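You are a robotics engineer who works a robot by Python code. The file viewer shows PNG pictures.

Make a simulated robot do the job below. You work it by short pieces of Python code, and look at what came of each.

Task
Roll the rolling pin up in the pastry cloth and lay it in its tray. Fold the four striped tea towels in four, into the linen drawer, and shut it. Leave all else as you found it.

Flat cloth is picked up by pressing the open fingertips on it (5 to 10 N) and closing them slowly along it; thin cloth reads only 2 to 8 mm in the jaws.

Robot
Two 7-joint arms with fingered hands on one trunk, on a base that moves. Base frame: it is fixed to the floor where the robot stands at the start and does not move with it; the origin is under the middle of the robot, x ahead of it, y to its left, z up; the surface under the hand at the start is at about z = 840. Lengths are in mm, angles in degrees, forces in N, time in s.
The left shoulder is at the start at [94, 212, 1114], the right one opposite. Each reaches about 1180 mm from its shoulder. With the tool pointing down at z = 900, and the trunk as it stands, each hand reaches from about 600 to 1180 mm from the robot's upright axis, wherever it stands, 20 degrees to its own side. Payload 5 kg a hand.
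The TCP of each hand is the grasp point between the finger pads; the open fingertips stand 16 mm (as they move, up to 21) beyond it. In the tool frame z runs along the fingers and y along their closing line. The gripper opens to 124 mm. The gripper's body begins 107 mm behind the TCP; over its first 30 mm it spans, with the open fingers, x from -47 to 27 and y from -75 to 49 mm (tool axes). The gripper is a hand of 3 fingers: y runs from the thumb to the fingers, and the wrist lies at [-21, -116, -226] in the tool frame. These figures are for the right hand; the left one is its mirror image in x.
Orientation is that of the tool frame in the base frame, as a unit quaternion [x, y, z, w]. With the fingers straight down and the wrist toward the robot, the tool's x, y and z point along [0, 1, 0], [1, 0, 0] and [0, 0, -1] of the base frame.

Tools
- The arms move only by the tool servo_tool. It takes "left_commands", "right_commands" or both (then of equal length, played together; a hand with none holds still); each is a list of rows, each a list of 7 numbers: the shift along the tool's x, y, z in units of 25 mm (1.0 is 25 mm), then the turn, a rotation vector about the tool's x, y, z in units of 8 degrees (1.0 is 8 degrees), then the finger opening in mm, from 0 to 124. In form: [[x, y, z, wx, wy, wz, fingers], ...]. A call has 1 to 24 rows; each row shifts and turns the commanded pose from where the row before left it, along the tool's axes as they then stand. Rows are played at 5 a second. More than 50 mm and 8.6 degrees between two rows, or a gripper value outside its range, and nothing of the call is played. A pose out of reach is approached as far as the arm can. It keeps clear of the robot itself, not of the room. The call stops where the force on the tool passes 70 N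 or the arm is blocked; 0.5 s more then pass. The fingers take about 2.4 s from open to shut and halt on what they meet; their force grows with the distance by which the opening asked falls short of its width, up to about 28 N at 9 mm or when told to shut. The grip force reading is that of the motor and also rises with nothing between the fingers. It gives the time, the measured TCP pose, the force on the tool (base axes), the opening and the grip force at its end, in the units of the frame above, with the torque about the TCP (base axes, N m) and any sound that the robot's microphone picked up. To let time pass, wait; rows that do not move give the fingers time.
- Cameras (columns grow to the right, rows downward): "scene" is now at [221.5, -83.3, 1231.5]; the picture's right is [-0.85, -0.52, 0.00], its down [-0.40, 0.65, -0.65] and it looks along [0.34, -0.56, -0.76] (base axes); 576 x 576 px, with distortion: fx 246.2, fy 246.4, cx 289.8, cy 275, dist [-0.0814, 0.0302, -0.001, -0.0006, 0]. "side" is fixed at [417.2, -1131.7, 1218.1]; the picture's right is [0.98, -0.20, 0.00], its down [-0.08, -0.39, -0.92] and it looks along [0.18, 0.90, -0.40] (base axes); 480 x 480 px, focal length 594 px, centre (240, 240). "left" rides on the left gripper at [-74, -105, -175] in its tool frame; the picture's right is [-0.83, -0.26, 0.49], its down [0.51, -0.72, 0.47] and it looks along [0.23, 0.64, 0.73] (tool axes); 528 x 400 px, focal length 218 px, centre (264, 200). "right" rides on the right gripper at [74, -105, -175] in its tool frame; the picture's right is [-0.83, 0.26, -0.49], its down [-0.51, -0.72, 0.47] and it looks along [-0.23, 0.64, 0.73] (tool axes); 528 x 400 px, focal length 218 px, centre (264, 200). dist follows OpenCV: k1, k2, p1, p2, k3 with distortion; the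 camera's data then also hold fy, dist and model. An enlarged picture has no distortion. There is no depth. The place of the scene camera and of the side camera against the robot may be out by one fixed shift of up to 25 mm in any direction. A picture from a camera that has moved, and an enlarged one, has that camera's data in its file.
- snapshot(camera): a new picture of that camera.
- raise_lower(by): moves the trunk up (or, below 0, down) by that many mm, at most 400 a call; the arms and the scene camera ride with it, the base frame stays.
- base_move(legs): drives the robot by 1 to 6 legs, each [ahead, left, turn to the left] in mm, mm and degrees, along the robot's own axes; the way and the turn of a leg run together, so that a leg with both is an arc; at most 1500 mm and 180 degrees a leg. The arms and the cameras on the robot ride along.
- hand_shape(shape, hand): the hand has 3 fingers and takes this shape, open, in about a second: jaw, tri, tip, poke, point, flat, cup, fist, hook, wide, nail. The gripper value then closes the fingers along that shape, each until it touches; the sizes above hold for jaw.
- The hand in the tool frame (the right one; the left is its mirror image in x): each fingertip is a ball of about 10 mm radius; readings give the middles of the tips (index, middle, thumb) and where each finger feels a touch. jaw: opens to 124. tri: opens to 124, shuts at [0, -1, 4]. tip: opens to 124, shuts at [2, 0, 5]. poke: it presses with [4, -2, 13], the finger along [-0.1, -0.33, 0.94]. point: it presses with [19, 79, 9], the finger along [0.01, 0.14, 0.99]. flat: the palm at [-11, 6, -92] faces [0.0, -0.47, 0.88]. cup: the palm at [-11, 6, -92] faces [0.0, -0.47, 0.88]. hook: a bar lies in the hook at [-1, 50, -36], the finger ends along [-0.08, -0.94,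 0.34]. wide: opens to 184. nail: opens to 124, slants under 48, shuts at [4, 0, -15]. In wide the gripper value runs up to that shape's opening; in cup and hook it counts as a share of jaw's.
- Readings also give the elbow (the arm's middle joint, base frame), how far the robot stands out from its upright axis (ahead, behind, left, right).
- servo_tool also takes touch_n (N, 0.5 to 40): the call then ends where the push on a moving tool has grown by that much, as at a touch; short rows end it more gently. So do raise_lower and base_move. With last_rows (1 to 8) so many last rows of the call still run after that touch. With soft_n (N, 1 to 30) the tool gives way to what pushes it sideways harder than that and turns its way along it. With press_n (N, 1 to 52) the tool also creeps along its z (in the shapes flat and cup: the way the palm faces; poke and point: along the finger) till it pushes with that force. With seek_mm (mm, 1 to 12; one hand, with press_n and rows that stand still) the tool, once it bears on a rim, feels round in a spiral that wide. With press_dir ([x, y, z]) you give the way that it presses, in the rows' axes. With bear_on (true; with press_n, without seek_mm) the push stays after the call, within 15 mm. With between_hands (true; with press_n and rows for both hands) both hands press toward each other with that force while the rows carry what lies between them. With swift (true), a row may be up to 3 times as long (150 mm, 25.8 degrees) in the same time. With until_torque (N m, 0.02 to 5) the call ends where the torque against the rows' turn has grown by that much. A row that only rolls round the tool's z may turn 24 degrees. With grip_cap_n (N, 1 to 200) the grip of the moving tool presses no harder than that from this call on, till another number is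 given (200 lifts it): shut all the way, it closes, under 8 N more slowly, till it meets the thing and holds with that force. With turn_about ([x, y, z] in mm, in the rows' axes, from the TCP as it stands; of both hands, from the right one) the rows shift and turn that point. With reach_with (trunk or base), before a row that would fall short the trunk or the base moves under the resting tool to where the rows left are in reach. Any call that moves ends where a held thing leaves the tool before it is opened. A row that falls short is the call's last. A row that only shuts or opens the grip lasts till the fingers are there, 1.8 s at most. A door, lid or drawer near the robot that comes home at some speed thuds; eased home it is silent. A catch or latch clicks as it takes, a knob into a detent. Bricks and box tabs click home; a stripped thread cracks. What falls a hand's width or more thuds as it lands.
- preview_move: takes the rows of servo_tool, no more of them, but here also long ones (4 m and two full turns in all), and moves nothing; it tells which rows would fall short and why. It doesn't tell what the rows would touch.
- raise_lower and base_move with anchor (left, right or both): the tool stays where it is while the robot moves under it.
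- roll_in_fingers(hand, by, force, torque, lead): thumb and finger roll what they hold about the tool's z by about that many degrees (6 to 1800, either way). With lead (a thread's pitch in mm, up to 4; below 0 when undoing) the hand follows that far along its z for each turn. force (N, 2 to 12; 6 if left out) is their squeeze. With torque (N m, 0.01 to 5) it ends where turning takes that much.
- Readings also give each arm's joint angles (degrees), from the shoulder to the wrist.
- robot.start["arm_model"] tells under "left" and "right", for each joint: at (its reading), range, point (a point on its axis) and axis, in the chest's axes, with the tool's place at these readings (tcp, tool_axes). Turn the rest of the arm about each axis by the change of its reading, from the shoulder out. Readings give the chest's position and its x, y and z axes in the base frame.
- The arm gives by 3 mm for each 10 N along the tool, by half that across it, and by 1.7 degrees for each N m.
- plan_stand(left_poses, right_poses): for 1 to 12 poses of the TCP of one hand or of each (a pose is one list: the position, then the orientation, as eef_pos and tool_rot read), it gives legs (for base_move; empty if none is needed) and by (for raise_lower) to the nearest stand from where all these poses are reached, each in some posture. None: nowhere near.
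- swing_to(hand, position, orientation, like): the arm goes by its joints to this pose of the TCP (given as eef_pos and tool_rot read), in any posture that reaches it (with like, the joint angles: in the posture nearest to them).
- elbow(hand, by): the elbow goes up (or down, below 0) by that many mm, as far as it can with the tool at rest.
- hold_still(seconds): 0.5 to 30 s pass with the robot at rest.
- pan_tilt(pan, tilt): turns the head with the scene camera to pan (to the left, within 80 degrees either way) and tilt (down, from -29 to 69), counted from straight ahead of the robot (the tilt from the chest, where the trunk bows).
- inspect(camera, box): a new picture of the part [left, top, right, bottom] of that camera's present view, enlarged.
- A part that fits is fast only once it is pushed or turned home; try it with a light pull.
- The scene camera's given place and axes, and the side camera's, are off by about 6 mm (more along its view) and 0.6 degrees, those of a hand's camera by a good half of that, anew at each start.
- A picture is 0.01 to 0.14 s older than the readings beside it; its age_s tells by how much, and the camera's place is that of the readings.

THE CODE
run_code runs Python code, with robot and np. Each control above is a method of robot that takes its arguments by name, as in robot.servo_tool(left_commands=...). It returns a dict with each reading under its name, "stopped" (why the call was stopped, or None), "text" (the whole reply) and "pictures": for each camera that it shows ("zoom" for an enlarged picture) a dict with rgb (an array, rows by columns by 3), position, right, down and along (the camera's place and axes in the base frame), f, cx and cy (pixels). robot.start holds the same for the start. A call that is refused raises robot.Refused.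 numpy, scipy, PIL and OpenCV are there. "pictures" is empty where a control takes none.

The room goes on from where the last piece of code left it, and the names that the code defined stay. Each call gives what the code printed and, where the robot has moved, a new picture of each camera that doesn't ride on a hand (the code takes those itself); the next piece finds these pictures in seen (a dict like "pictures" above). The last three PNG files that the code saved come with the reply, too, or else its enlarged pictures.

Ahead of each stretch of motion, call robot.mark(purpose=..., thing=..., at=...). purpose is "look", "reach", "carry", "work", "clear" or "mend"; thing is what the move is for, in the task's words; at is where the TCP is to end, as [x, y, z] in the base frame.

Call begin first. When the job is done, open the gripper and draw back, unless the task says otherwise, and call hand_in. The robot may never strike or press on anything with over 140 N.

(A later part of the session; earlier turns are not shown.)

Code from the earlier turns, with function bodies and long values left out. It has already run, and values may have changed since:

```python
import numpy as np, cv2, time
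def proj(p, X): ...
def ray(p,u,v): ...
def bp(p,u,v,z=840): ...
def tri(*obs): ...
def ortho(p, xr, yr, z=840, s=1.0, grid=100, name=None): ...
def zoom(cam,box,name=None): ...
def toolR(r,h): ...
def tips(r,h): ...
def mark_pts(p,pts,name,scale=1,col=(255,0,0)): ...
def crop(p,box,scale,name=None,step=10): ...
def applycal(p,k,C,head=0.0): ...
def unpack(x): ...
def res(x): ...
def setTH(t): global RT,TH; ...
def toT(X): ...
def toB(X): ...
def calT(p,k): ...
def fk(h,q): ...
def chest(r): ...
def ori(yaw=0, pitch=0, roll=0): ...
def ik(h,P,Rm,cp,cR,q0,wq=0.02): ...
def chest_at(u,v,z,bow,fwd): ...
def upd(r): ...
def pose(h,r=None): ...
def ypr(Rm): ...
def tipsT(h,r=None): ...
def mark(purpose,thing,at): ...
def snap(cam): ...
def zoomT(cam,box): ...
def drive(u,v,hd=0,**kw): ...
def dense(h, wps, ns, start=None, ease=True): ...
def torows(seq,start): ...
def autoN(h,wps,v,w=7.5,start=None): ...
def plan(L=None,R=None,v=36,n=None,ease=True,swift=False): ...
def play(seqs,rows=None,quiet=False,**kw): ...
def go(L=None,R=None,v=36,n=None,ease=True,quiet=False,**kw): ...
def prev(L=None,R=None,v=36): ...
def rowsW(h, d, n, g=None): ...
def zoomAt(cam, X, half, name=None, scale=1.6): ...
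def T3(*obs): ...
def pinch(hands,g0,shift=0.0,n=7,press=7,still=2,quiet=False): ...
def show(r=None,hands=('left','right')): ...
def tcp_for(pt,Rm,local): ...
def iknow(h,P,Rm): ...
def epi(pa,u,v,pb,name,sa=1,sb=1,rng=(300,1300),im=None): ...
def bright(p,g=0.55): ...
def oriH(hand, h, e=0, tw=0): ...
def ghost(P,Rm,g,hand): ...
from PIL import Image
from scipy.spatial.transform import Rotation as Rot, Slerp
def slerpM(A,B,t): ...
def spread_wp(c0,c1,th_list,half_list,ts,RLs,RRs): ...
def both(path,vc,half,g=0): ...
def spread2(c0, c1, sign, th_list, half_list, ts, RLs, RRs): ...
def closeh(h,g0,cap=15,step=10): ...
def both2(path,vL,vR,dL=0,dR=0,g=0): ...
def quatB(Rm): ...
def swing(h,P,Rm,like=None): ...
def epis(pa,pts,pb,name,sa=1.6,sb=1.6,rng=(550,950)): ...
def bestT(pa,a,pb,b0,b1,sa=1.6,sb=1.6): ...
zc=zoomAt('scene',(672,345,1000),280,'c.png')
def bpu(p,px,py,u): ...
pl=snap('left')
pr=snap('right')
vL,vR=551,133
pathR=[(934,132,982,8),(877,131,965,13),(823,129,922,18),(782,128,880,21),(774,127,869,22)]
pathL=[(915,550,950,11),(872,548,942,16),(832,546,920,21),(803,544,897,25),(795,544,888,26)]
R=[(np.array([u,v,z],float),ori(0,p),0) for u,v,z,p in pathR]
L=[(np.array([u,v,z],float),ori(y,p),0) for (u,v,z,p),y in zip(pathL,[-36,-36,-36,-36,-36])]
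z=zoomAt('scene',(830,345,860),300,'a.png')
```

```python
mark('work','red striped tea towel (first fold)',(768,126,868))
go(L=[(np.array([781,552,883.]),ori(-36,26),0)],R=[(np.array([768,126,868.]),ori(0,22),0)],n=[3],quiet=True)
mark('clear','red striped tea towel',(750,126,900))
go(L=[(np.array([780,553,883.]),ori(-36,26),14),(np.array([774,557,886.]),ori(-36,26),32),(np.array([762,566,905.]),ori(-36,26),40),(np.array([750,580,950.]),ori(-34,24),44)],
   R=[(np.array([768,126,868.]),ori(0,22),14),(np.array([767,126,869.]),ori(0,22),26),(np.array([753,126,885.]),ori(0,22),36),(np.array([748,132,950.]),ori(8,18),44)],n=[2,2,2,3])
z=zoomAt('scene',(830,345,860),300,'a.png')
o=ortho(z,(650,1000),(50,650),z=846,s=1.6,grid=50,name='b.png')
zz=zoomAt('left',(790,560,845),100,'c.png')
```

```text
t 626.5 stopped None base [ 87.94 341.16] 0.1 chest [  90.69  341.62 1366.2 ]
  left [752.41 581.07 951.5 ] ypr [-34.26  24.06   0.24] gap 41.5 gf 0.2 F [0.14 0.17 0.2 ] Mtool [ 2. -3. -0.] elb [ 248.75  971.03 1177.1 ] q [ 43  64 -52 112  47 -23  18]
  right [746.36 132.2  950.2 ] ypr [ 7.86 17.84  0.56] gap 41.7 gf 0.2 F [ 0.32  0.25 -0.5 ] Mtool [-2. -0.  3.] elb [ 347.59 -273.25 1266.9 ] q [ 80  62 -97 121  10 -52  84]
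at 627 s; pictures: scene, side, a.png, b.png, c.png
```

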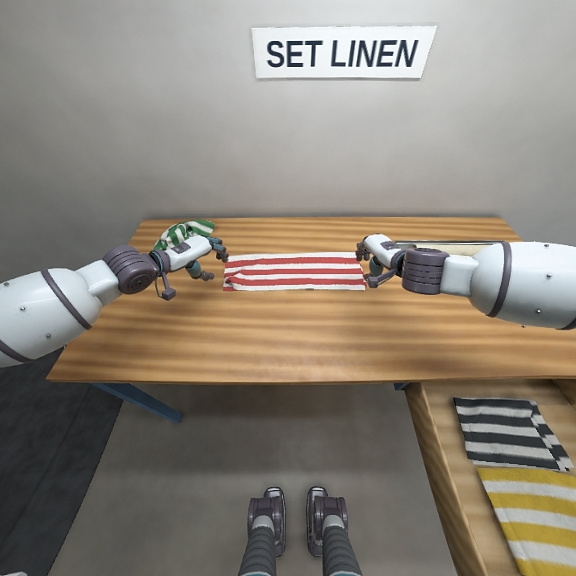

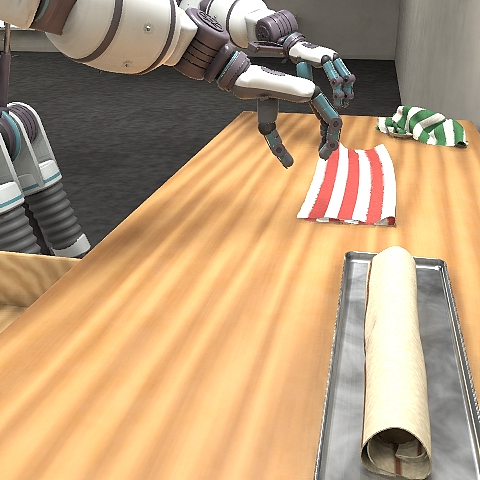

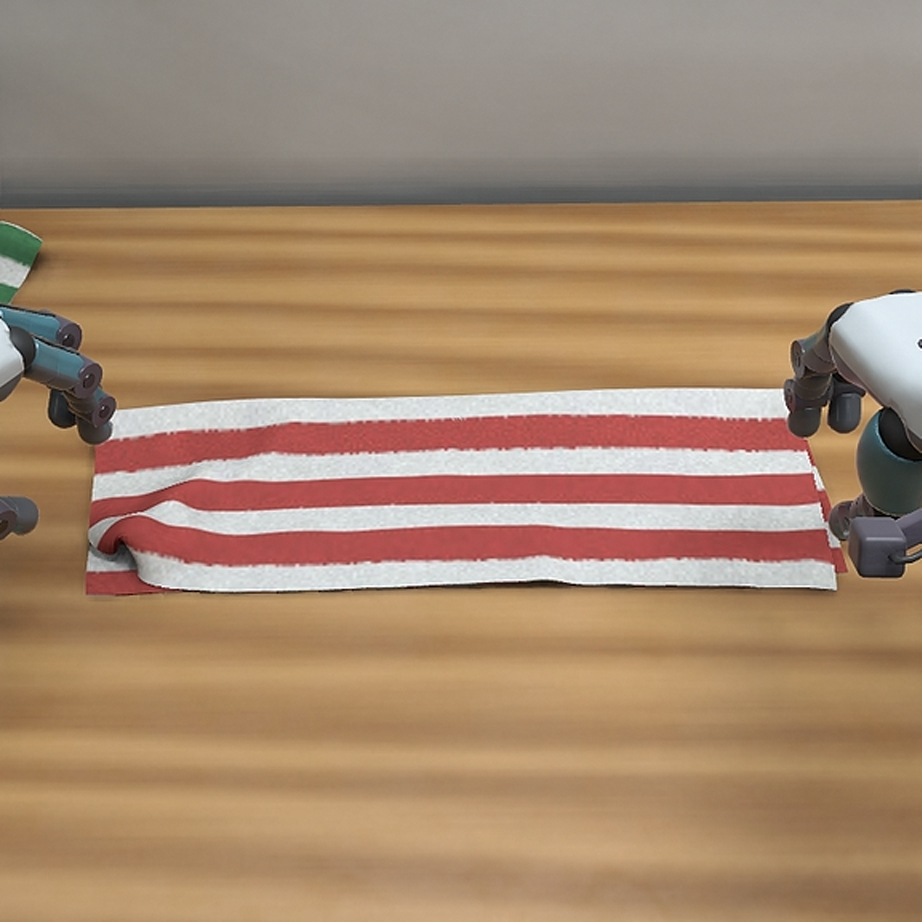

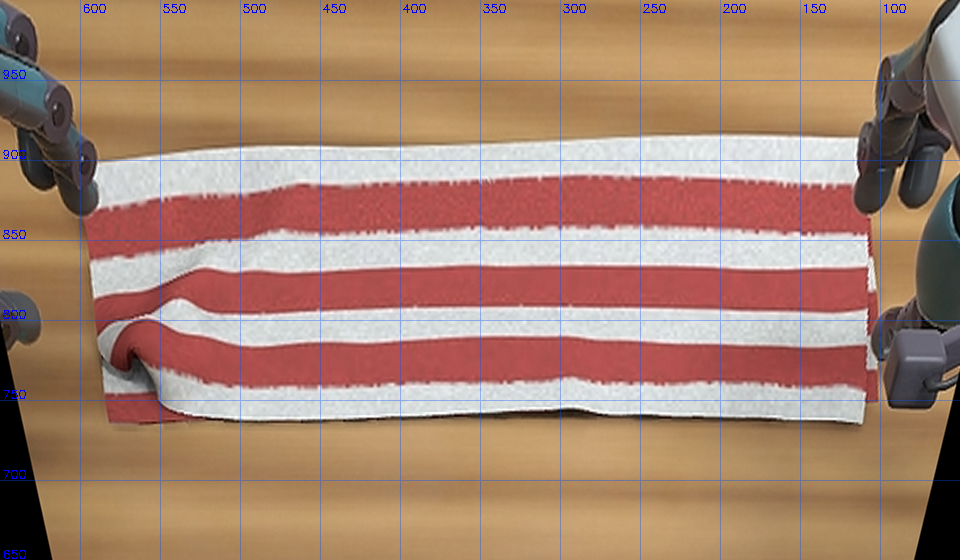

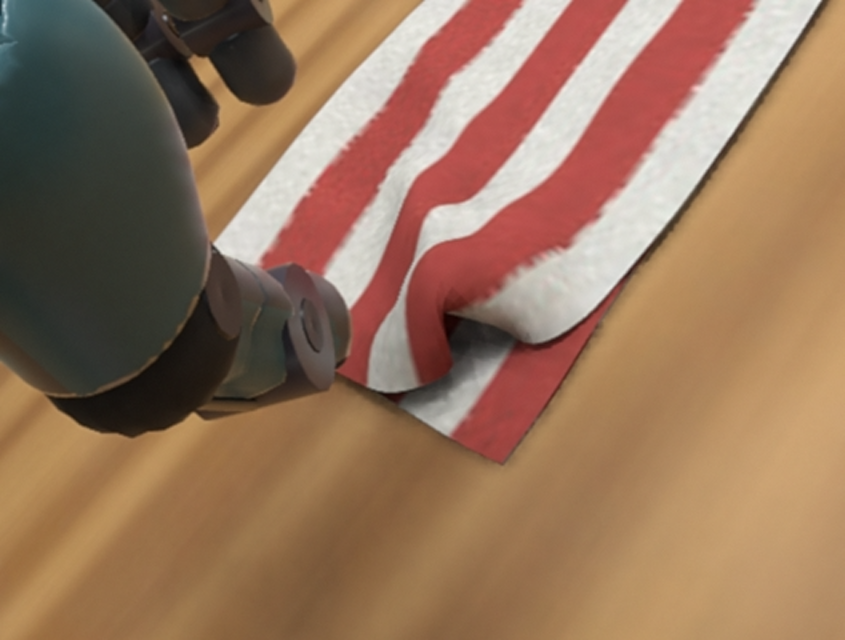

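```python
R=[(np.array([775,225,960.]),ori(45,10),70),(np.array([818,338,925.]),ori(86,1),90),(np.array([821,344,900.]),ori(90,0),90)]
L=[(np.array([745,605,985.]),ori(-29,22),50),(np.array([740,632,1012.]),ori(-22,20),56),(np.array([738,640,1020.]),ori(-20,20),58)]
prev(L=L,R=R)
mark('reach','middle of the red striped tea towel',(821,344,863))
go(L=L,R=R,n=[6,6,2])
z=zoomAt('scene',(830,345,860),300,'a.png')
zz=zoomAt('right',(821,344,850),140,'b.png')
```

```text
every row is in reach
t 629.9 stopped None base [ 87.94 341.16] 0.1 chest [  90.2   341.73 1367.7 ]
  left [ 735.55  640.56 1018.  ] ypr [-19.94  19.99  -0.11] gap 56.7 gf 0.0 F [-0.05  0.85  0.3 ] Mtool [-1. -0. -1.] elb [ 216.47  996.83 1213.  ] q [ 39  70 -41 121  38 -38  38]
  right [822.6  343.26 899.8 ] ypr [90.21 -0.22 -0.05] gap 90.8 gf 0.0 F [ 0.09  1.03 -0.2 ] Mtool [ 1.  2. -3.] elb [ 550.25  -54.29 1290.7 ] q [  93   27 -107   74  123  -44  -62]
at 630 s; pictures: scene, side, a.png, b.png
```

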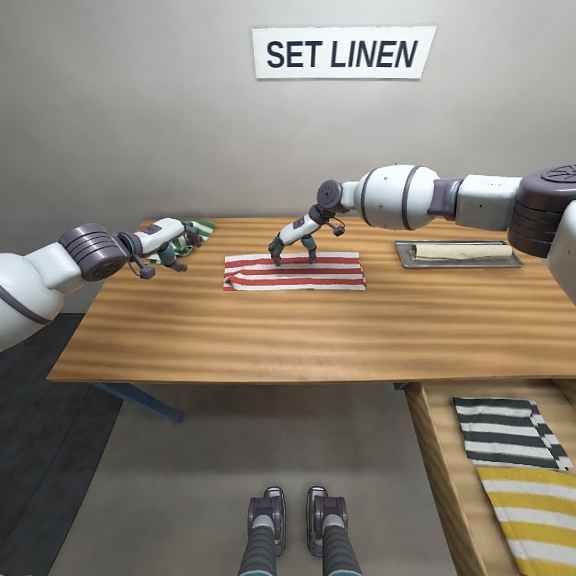

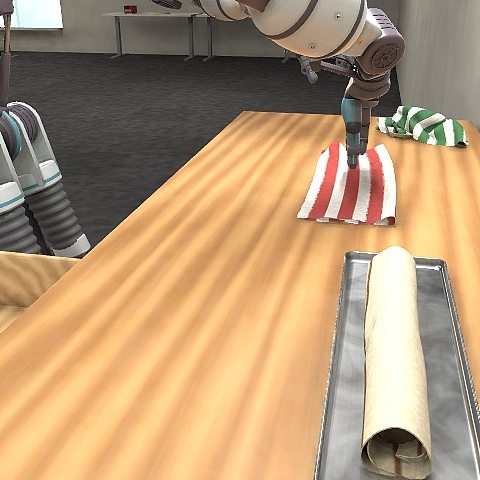

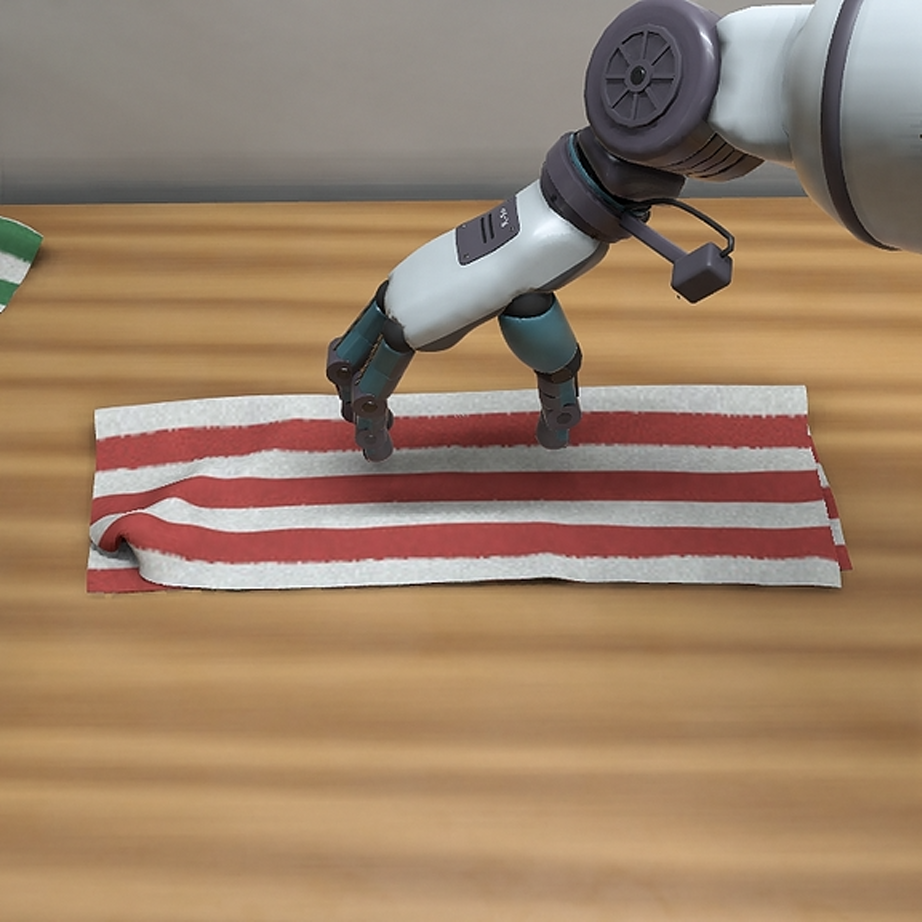

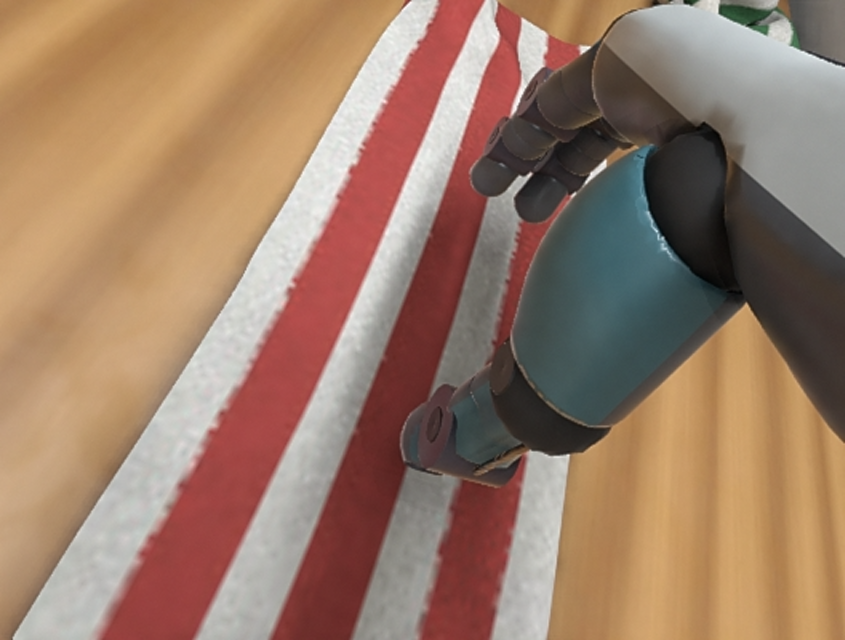

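```python
go(R=[(np.array([821,344,863.]),ori(90,0),90)],n=[3],quiet=True)
r=pinch(['right'],90,n=12,press=7,still=3)
print(r['right_fingertips'])
zz=zoomAt('right',(821,344,850),140,'b.png')
z=zoomAt('scene',(830,345,860),300,'a.png')
```

```text
t 635.5 stopped None base [ 87.94 341.16] 0.1 chest [  90.26  341.1  1366.7 ]
  right [822.08 345.65 855.5 ] ypr [89.99  0.38 -0.15] gap 11.5 gf 15.2 F [-0.58  1.06  6.4 ] Mtool [-6.  9.  2.] elb [ 546.77  -44.01 1257.8 ] q [  89   26 -106   71  123  -43  -64]
    left_mean force [-0.14, 0.01, -0.09]
    right_mean force [0.03, 0.3, 5.78]
[[7.9, 12.2, 3.1], [-16.3, 12.9, 2.9], [0.8, -9.1, 0.6]]
at 636 s; pictures: scene, side, b.png, a.png
```

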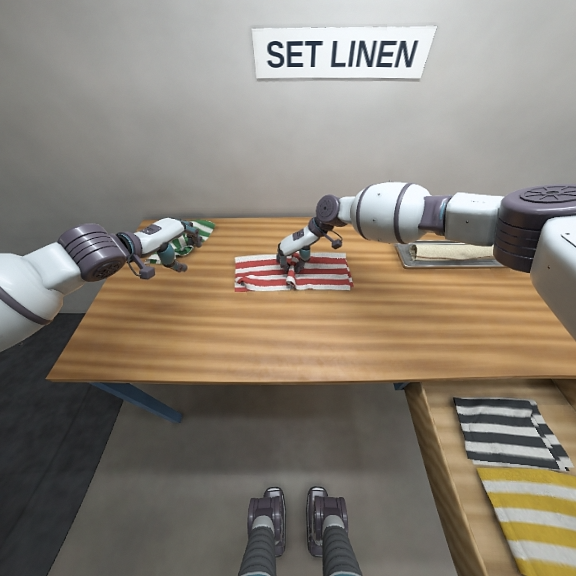

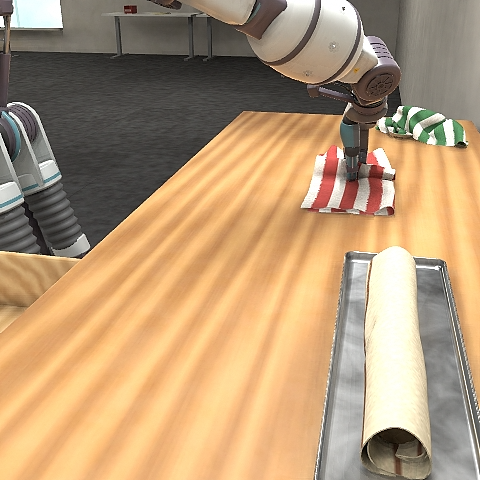

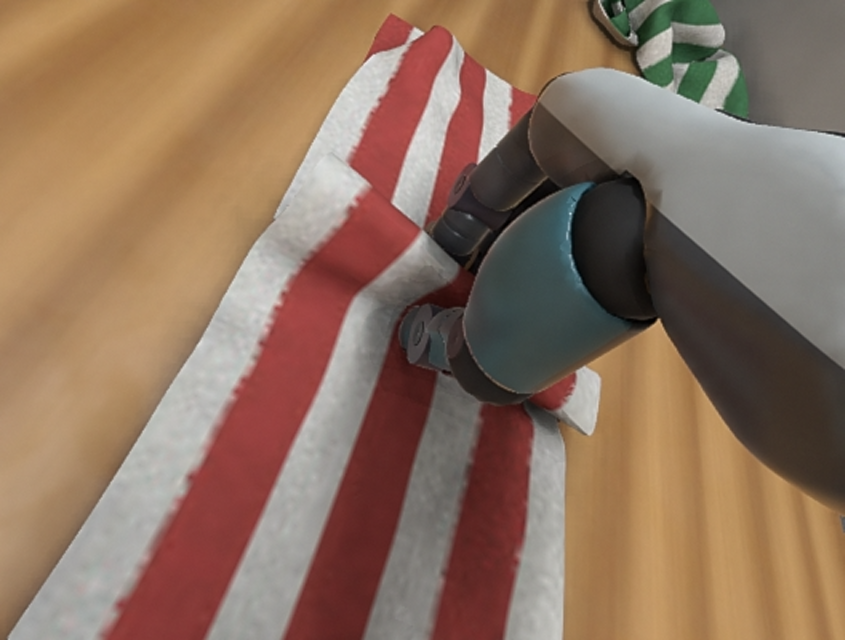

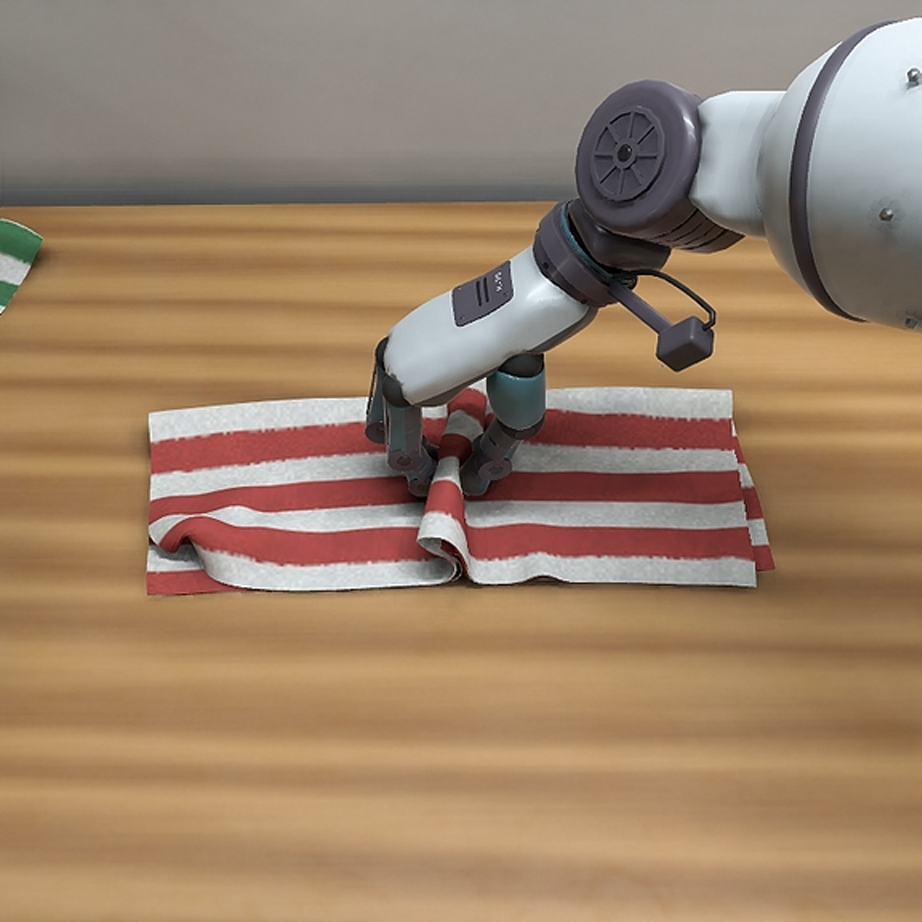

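```python
mark('work','red striped tea towel (second fold)',(815,340,1120))
go(R=[(np.array([821,345,900.]),ori(90,0),0),(np.array([819,344,1010.]),ori(90,0),0),(np.array([812,338,1120.]),ori(90,0),0)],n=[4,5,6])
upd(robot.hold_still(seconds=0.6))
z=zoomAt('scene',(812,338,1000),190,'a.png')
z2=zoomAt('side',(812,338,1000),190,'b.png')
pl=snap('left'); z3=zoomAt('left',(812,338,1000),170,'c.png')
```

```text
t 639.3 stopped None base [ 87.94 341.16] 0.1 chest [  91.71  342.29 1366.6 ]
  right [ 813.27  337.9  1116.2 ] ypr [89.99 -0.38  0.15] gap 9.1 gf 14.6 F [ 0.19  0.3  -0.8 ] Mtool [ 1. -2. -2.] elb [ 531.22  -91.44 1412.3 ] q [ 109   32 -104   84  126  -54  -50]
at 641 s; pictures: scene, side, a.png, b.png, c.png
```

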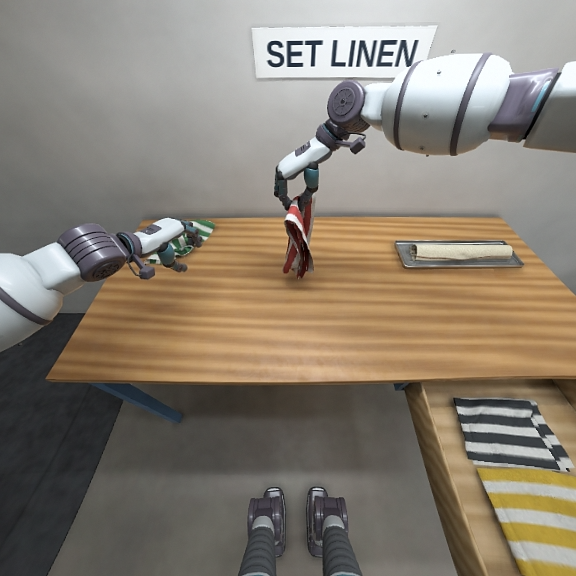

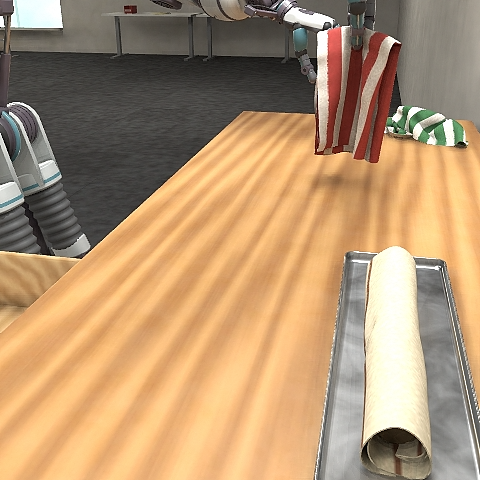

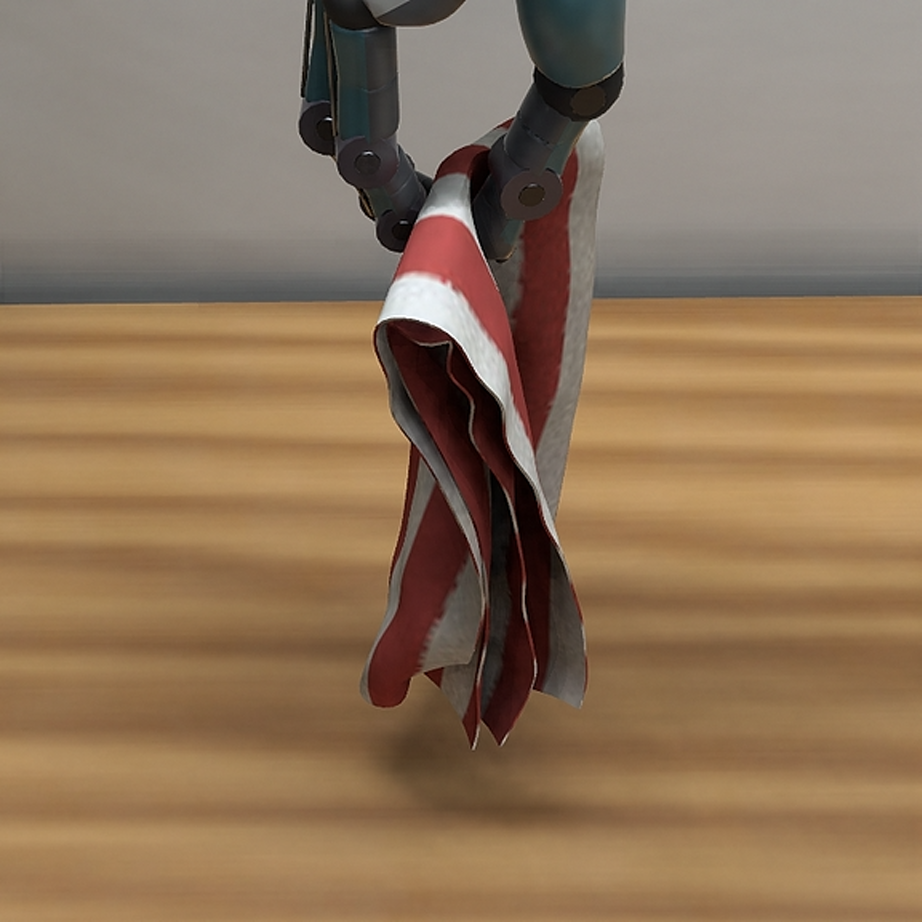

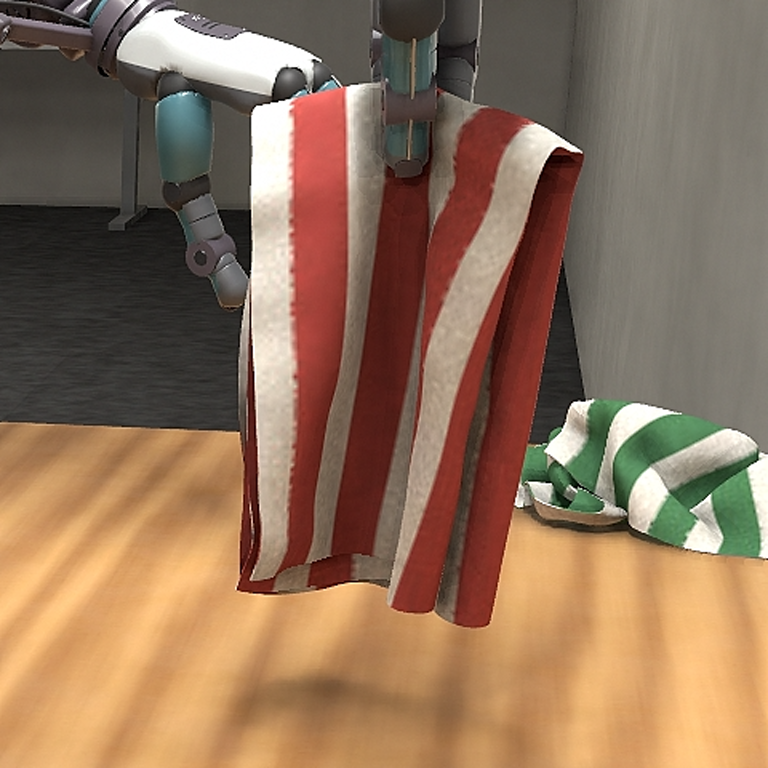

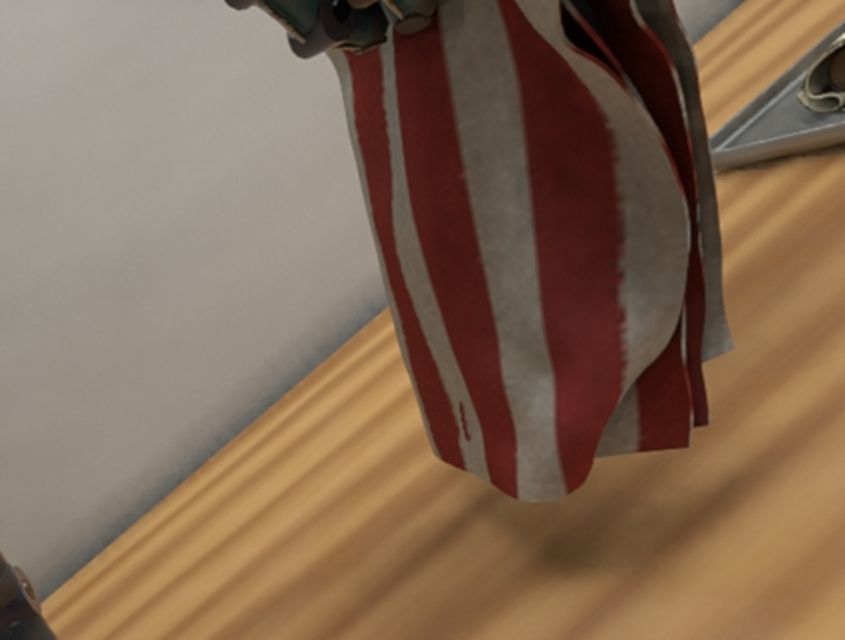

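```python
za=zoomAt('scene',(765,345,915),70,None); Image.fromarray(cv2.resize(bright(za['rgb']) if False else za['rgb'],None,fx=1.6,fy=1.6,interpolation=cv2.INTER_CUBIC)).save('a.png')
zb=zoomAt('left',(775,350,915),70,'b.png')
zc=zoomAt('right',(775,350,915),100,'c.png')
```

```text
at 641 s; pictures: a.png, b.png, c.png
```

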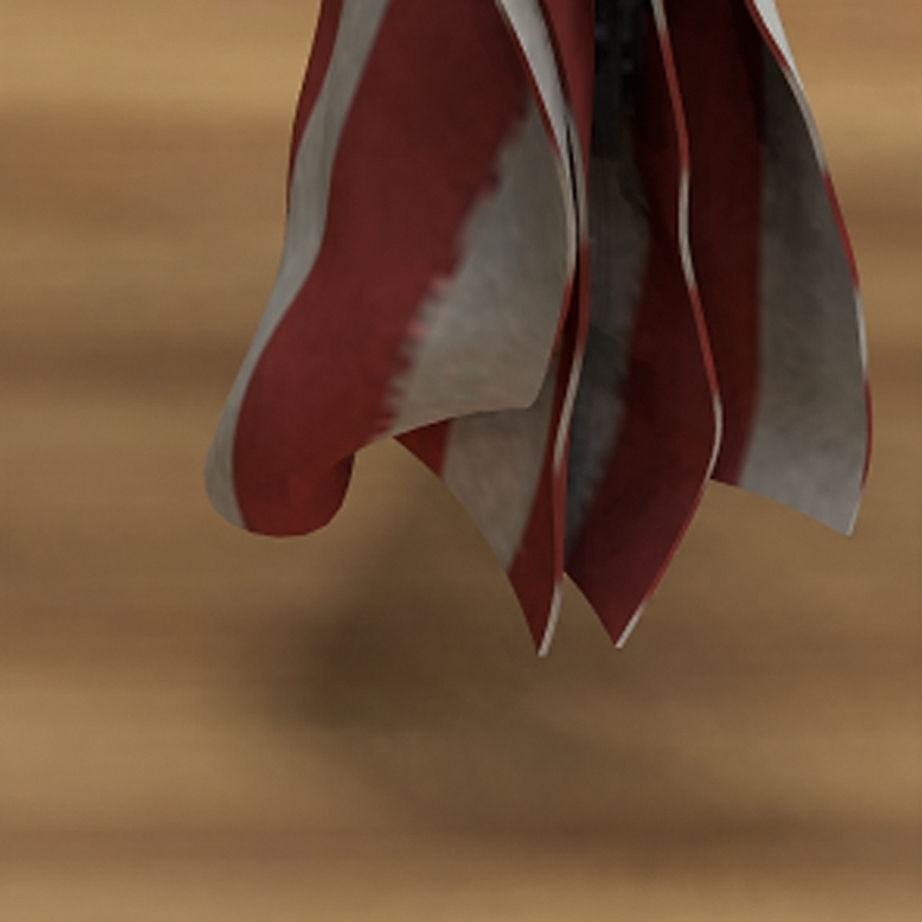

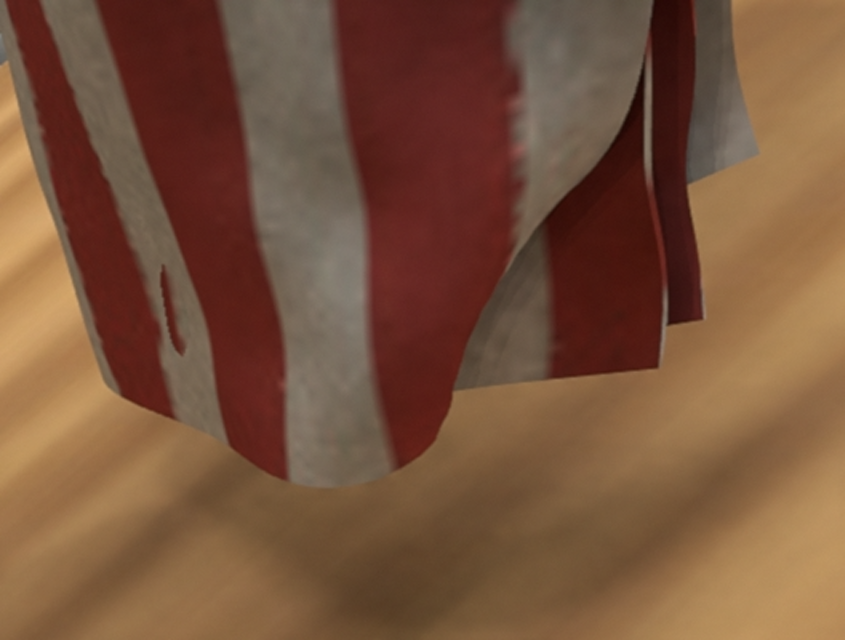

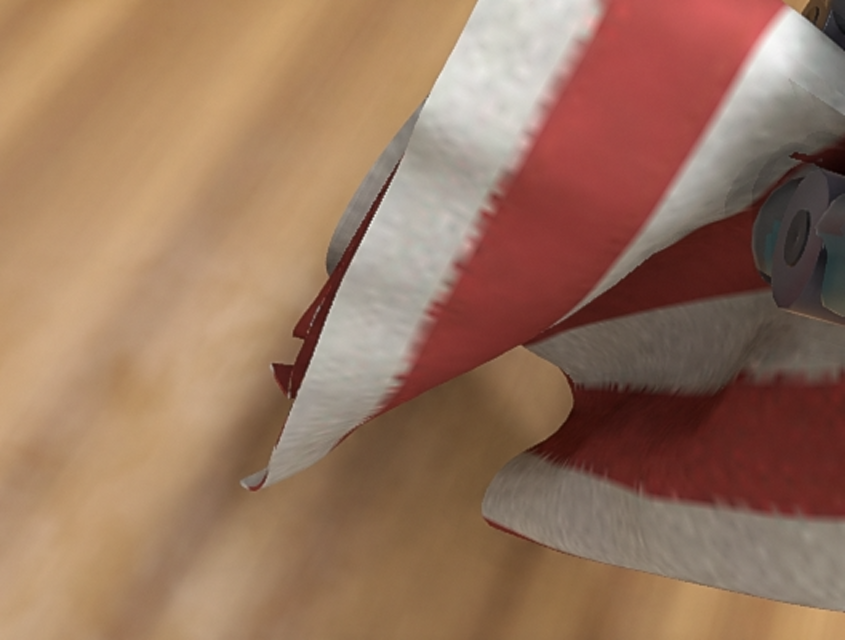

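```python
print('bulge r/w',T3((za,1.6,245,528),(zb,1.6,393,470)))
print('inner corner',T3((za,1.6,543,655),(zb,1.6,660,368)))
print('inner2 corner',T3((za,1.6,620,647),(zb,1.6,703,320)))
print('outer2 corner',T3((za,1.6,852,533),(zb,1.6,757,155)))
print('inner r/w',T3((za,1.6,510,570),(zb,1.6,553,378)))
for u in (760,770,780,790): print(u,bpu(za,533/1.6,406/1.6,u),bpu(za,390/1.6,436/1.6,u),bpu(za,205/1.6,470/1.6,u),bpu(za,320/1.6,250/1.6,u))
```

```text
bulge r/w (array([765.13, 379.99, 900.68]), array([0.7, 0.7]))
inner corner (array([743.84, 334.83, 895.06]), array([0.9, 0.9]))
inner2 corner (array([742.74, 323.3 , 898.28]), array([0.8, 0.8]))
outer2 corner (array([752.02, 288.7 , 912.84]), array([1.2, 1.2]))
inner r/w (array([760.67, 339.5 , 894.38]), array([1.4, 1.4]))
760 [760.   336.43 934.68] [760.   357.55 928.3 ] [760.   385.26 921.01] [760.   367.15 968.22]
770 [770.   336.09 923.58] [770.   357.63 917.08] [770.   385.88 909.64] [770.   367.42 957.78]
780 [780.   335.75 912.48] [780.   357.7  905.85] [780.   386.5  898.27] [780.   367.68 947.34]
790 [790.   335.41 901.38] [790.   357.78 894.63] [790.   387.12 886.9 ] [790.   367.95 936.9 ]
at 641 s; pictures: none, as the robot has not moved
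```

```python
for pt in [(393,470),(288,478),(228,442),(175,416),(118,395)]:
    print(pt,[np.round(bp(zb,pt[0]/1.6,pt[1]/1.6,z)) for z in (885,892,900)])
Rg=oriH('left',-78,-18)
Pg=np.array([777,369,920.])
L=[(np.array([752,560,985.]),slerpM(pose('left')[1],Rg,0.55),50),(Pg-Rg[:,2]*70,Rg,44),(Pg,Rg,44)]
prev(L=L)
print(ypr(Rg), np.degrees(np.linalg.norm(Rot.from_matrix(pose('left')[1].T@Rg).as_rotvec())))
print(iknow('left',Pg,Rg))
print(iknow('left',Pg+np.array([0,50,10]),oriH('left',-105,-18)))
```

```text
(393, 470) [array([777., 365., 885.]), array([771., 372., 892.]), array([765., 380., 900.])]
(288, 478) [array([796., 372., 885.]), array([790., 379., 892.]), array([783., 387., 900.])]
(228, 442) [array([818., 364., 885.]), array([811., 371., 892.]), array([803., 379., 900.])]
(175, 416) [array([837., 357., 885.]), array([830., 364., 892.]), array([821., 373., 900.])]
(118, 395) [array([858., 352., 885.]), array([850., 360., 892.]), array([841., 368., 900.])]
every row is in reach
[ 12.   0. -72.] 74.93243989655595
left [777. 369. 920.] q [ 25.  32. -33. 101.  51. -19.  62.] err 0.0 elbow [239. 792. 966.] wrist [618. 561. 969.]
[ 25.06  32.16 -33.38 101.    51.01 -19.33  61.8 ]
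left [777. 419. 930.] q [ 32.  28. -21.  85. 101. -54.   6.] err 0.0 elbow [292. 766. 972.] wrist [722. 662. 979.]
[ 31.55  27.81 -21.28  84.55 100.68 -53.76   6.15]
at 641 s; pictures: scene, side
```

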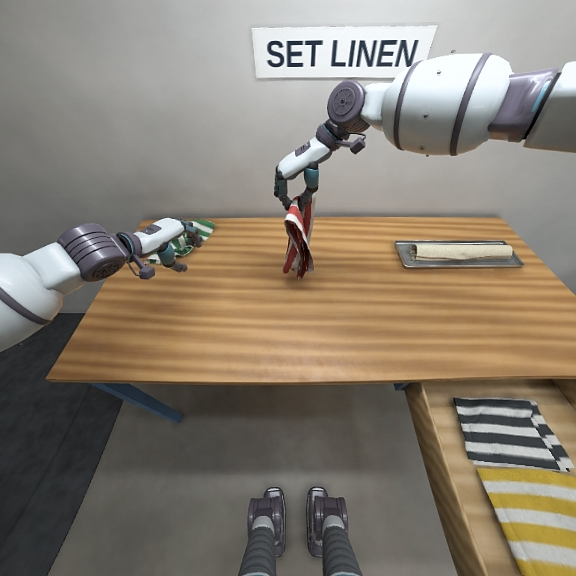

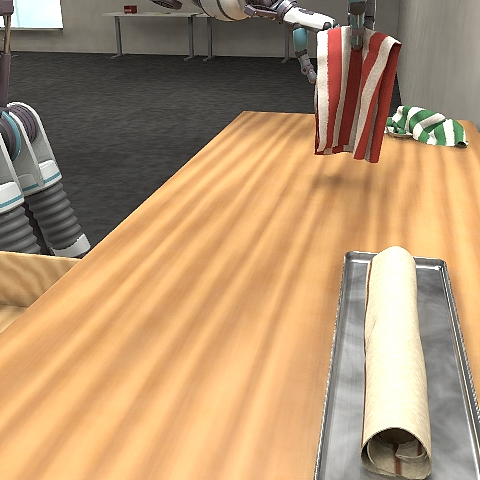

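```python
Rg=oriH('left',-57,-18)
Pg=np.array([779,371,922.])
L=[(np.array([730,530,985.]),slerpM(pose('left')[1],Rg,0.6),50),(Pg-Rg[:,2]*70,Rg,44),(Pg-Rg[:,2]*22,Rg,44)]
prev(L=L)
mark('mend','curled corner of the red striped tea towel',Pg)
go(L=L,n=[6,5,3])
za=zoomAt('scene',(765,365,920),90,'a.png')
zb=zoomAt('left',(775,370,920),80,'b.png')
```

```text
every row is in reach
t 644.4 stopped None base [ 87.98 341.07] 0.1 chest [  92.05  341.02 1366.3 ]
  left [769.02 387.38 929.1 ] ypr [ 33.07  -0.09 -72.22] gap 44.0 gf 0.1 F [-0.85 -0.05  0.4 ] Mtool [-1.  1. -0.] elb [144.52 672.85 901.6 ] q [ 11  16 -18 110   7 -29  88]
at 645 s; pictures: scene, side, a.png, b.png
```

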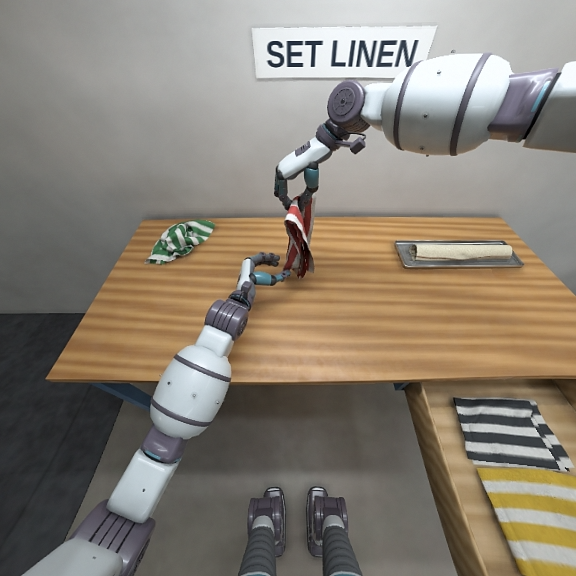

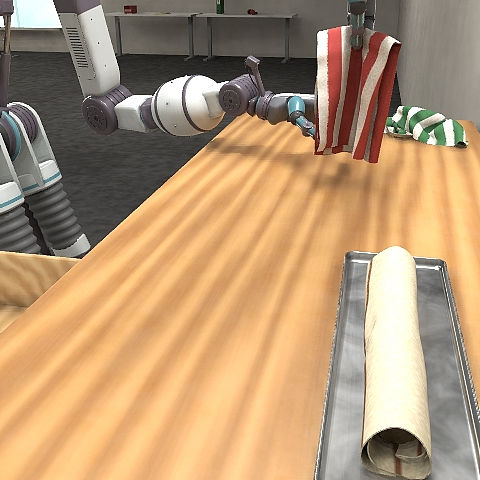

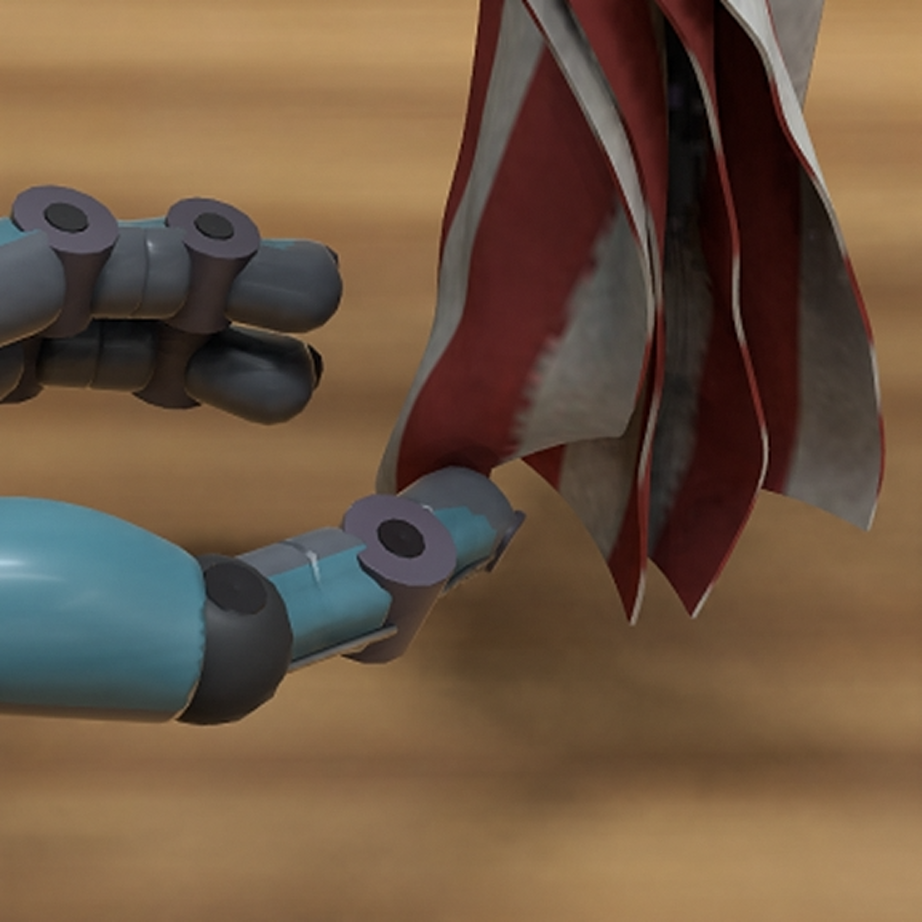

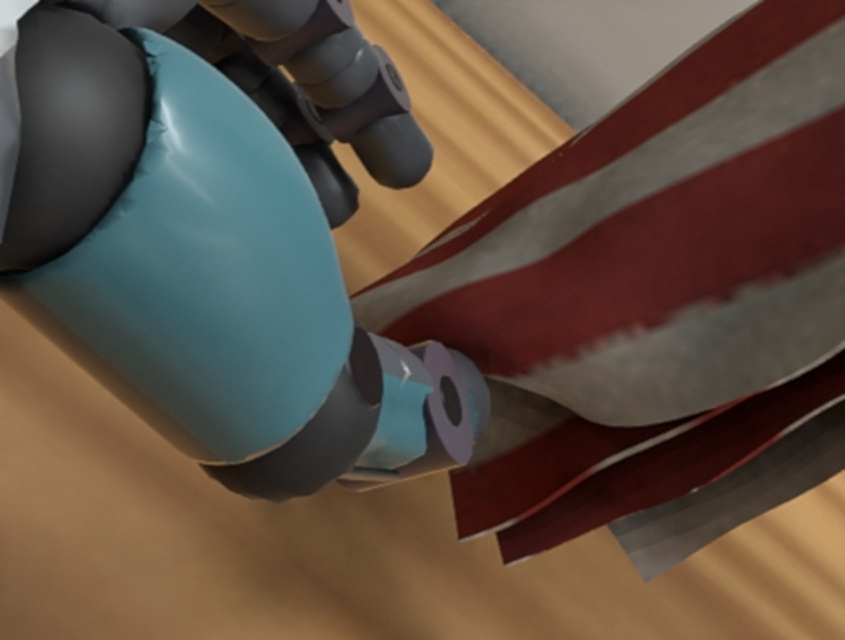

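```python
go(L=[(np.array([781,366,920.]),Rg,44)],n=[3],quiet=True)
closeh('left',44,cap=10)
za=zoomAt('scene',(765,365,920),90,'a.png')
zb=zoomAt('left',(775,370,920),80,'b.png')
```

```text
t 648.2 stopped None base [ 87.94 341.16] 0.1 chest [  91.8   341.35 1366.4 ]
  left [780.8  368.54 920.4 ] ypr [ 33.07  -0.09 -72.22] gap 16.8 gf 10.0 F [-0.47 -0.43 -0.4 ] Mtool [ 2. -1.  1.] elb [155.77 652.25 895.  ] q [ 13  13 -19 107   5 -29  87]
    left_mean force [-0.05, -0.06, 0.18]
    right_mean force [-0.02, -0.02, -0.4]
[[-9.1, 12.7, 3.2], [14.9, 15.4, 2.6], [-1.2, -10.2, 1.4]]
at 649 s; pictures: scene, side, a.png, b.png
```

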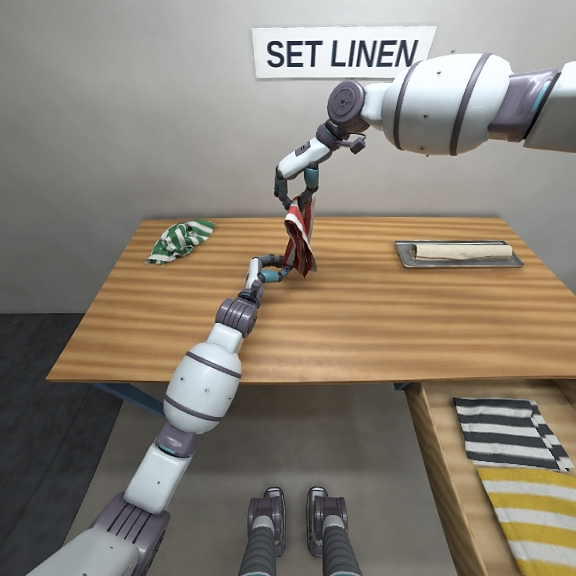

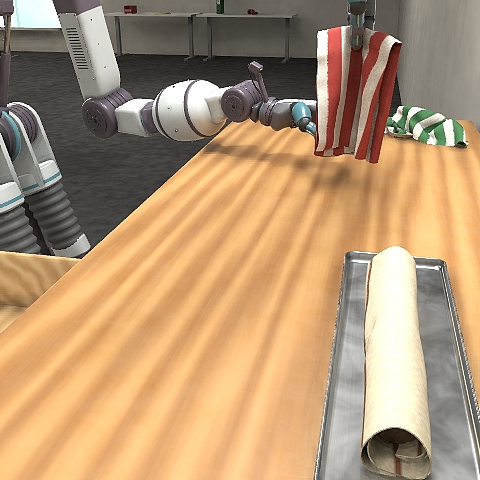

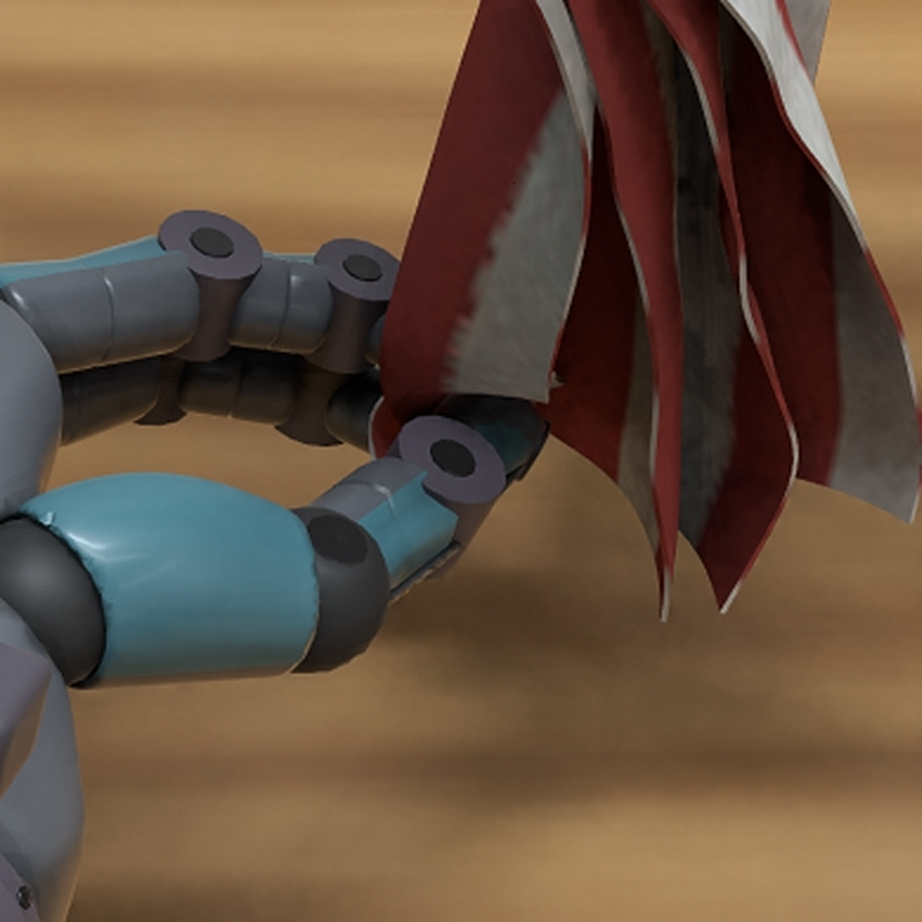

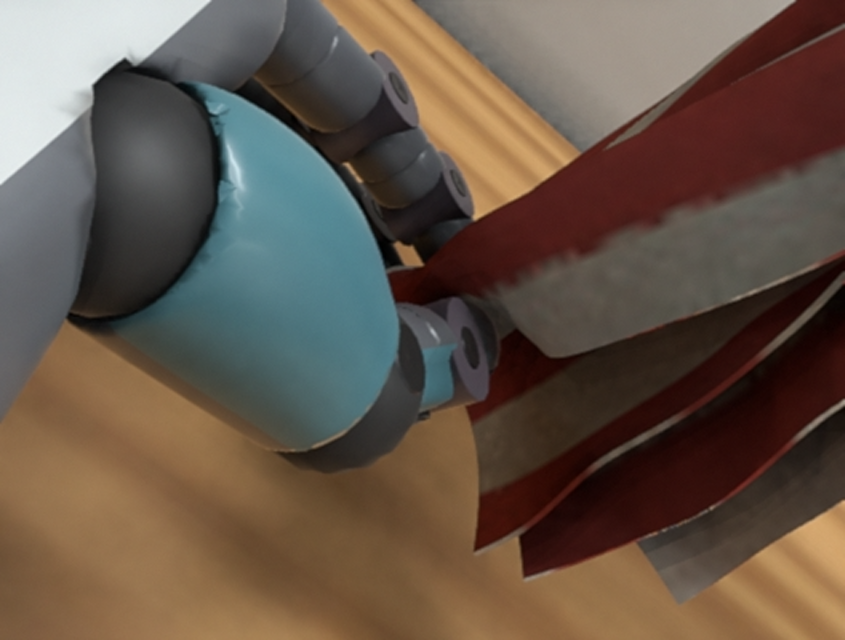

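```python
R1=oriH('left',-80,-20)
go(L=[(np.array([778,398,924.]),R1,0)],n=[4],quiet=True)
zb=zoomAt('scene',(765,365,920),90,'a.png')
mark('clear','red striped tea towel',(735,520,960))
go(L=[(np.array([778,398,923.]),R1,25),(np.array([772,402,918.]),R1,44),(np.array([752,440,922.]),oriH('left',-78,-24),50),(np.array([735,520,965.]),oriH('left',-70,-34),56)],n=[3,3,3,4])
za=zoomAt('scene',(765,345,930),110,'b.png')
zc=zoomAt('left',(790,345,950),130,'c.png')
```

```text
t 653.4 stopped None base [ 87.94 341.16] 0.1 chest [  90.46  341.41 1366.  ]
  left [737.46 520.23 963.6 ] ypr [ 19.76  -0.03 -56.32] gap 53.4 gf 0.0 F [0.05 0.13 0.7 ] Mtool [ 1.  2. -1.] elb [ 195.27  917.33 1063.7 ] q [ 21  52 -29 116  33 -32  87]
at 654 s; pictures: scene, side, a.png, b.png, c.png
```

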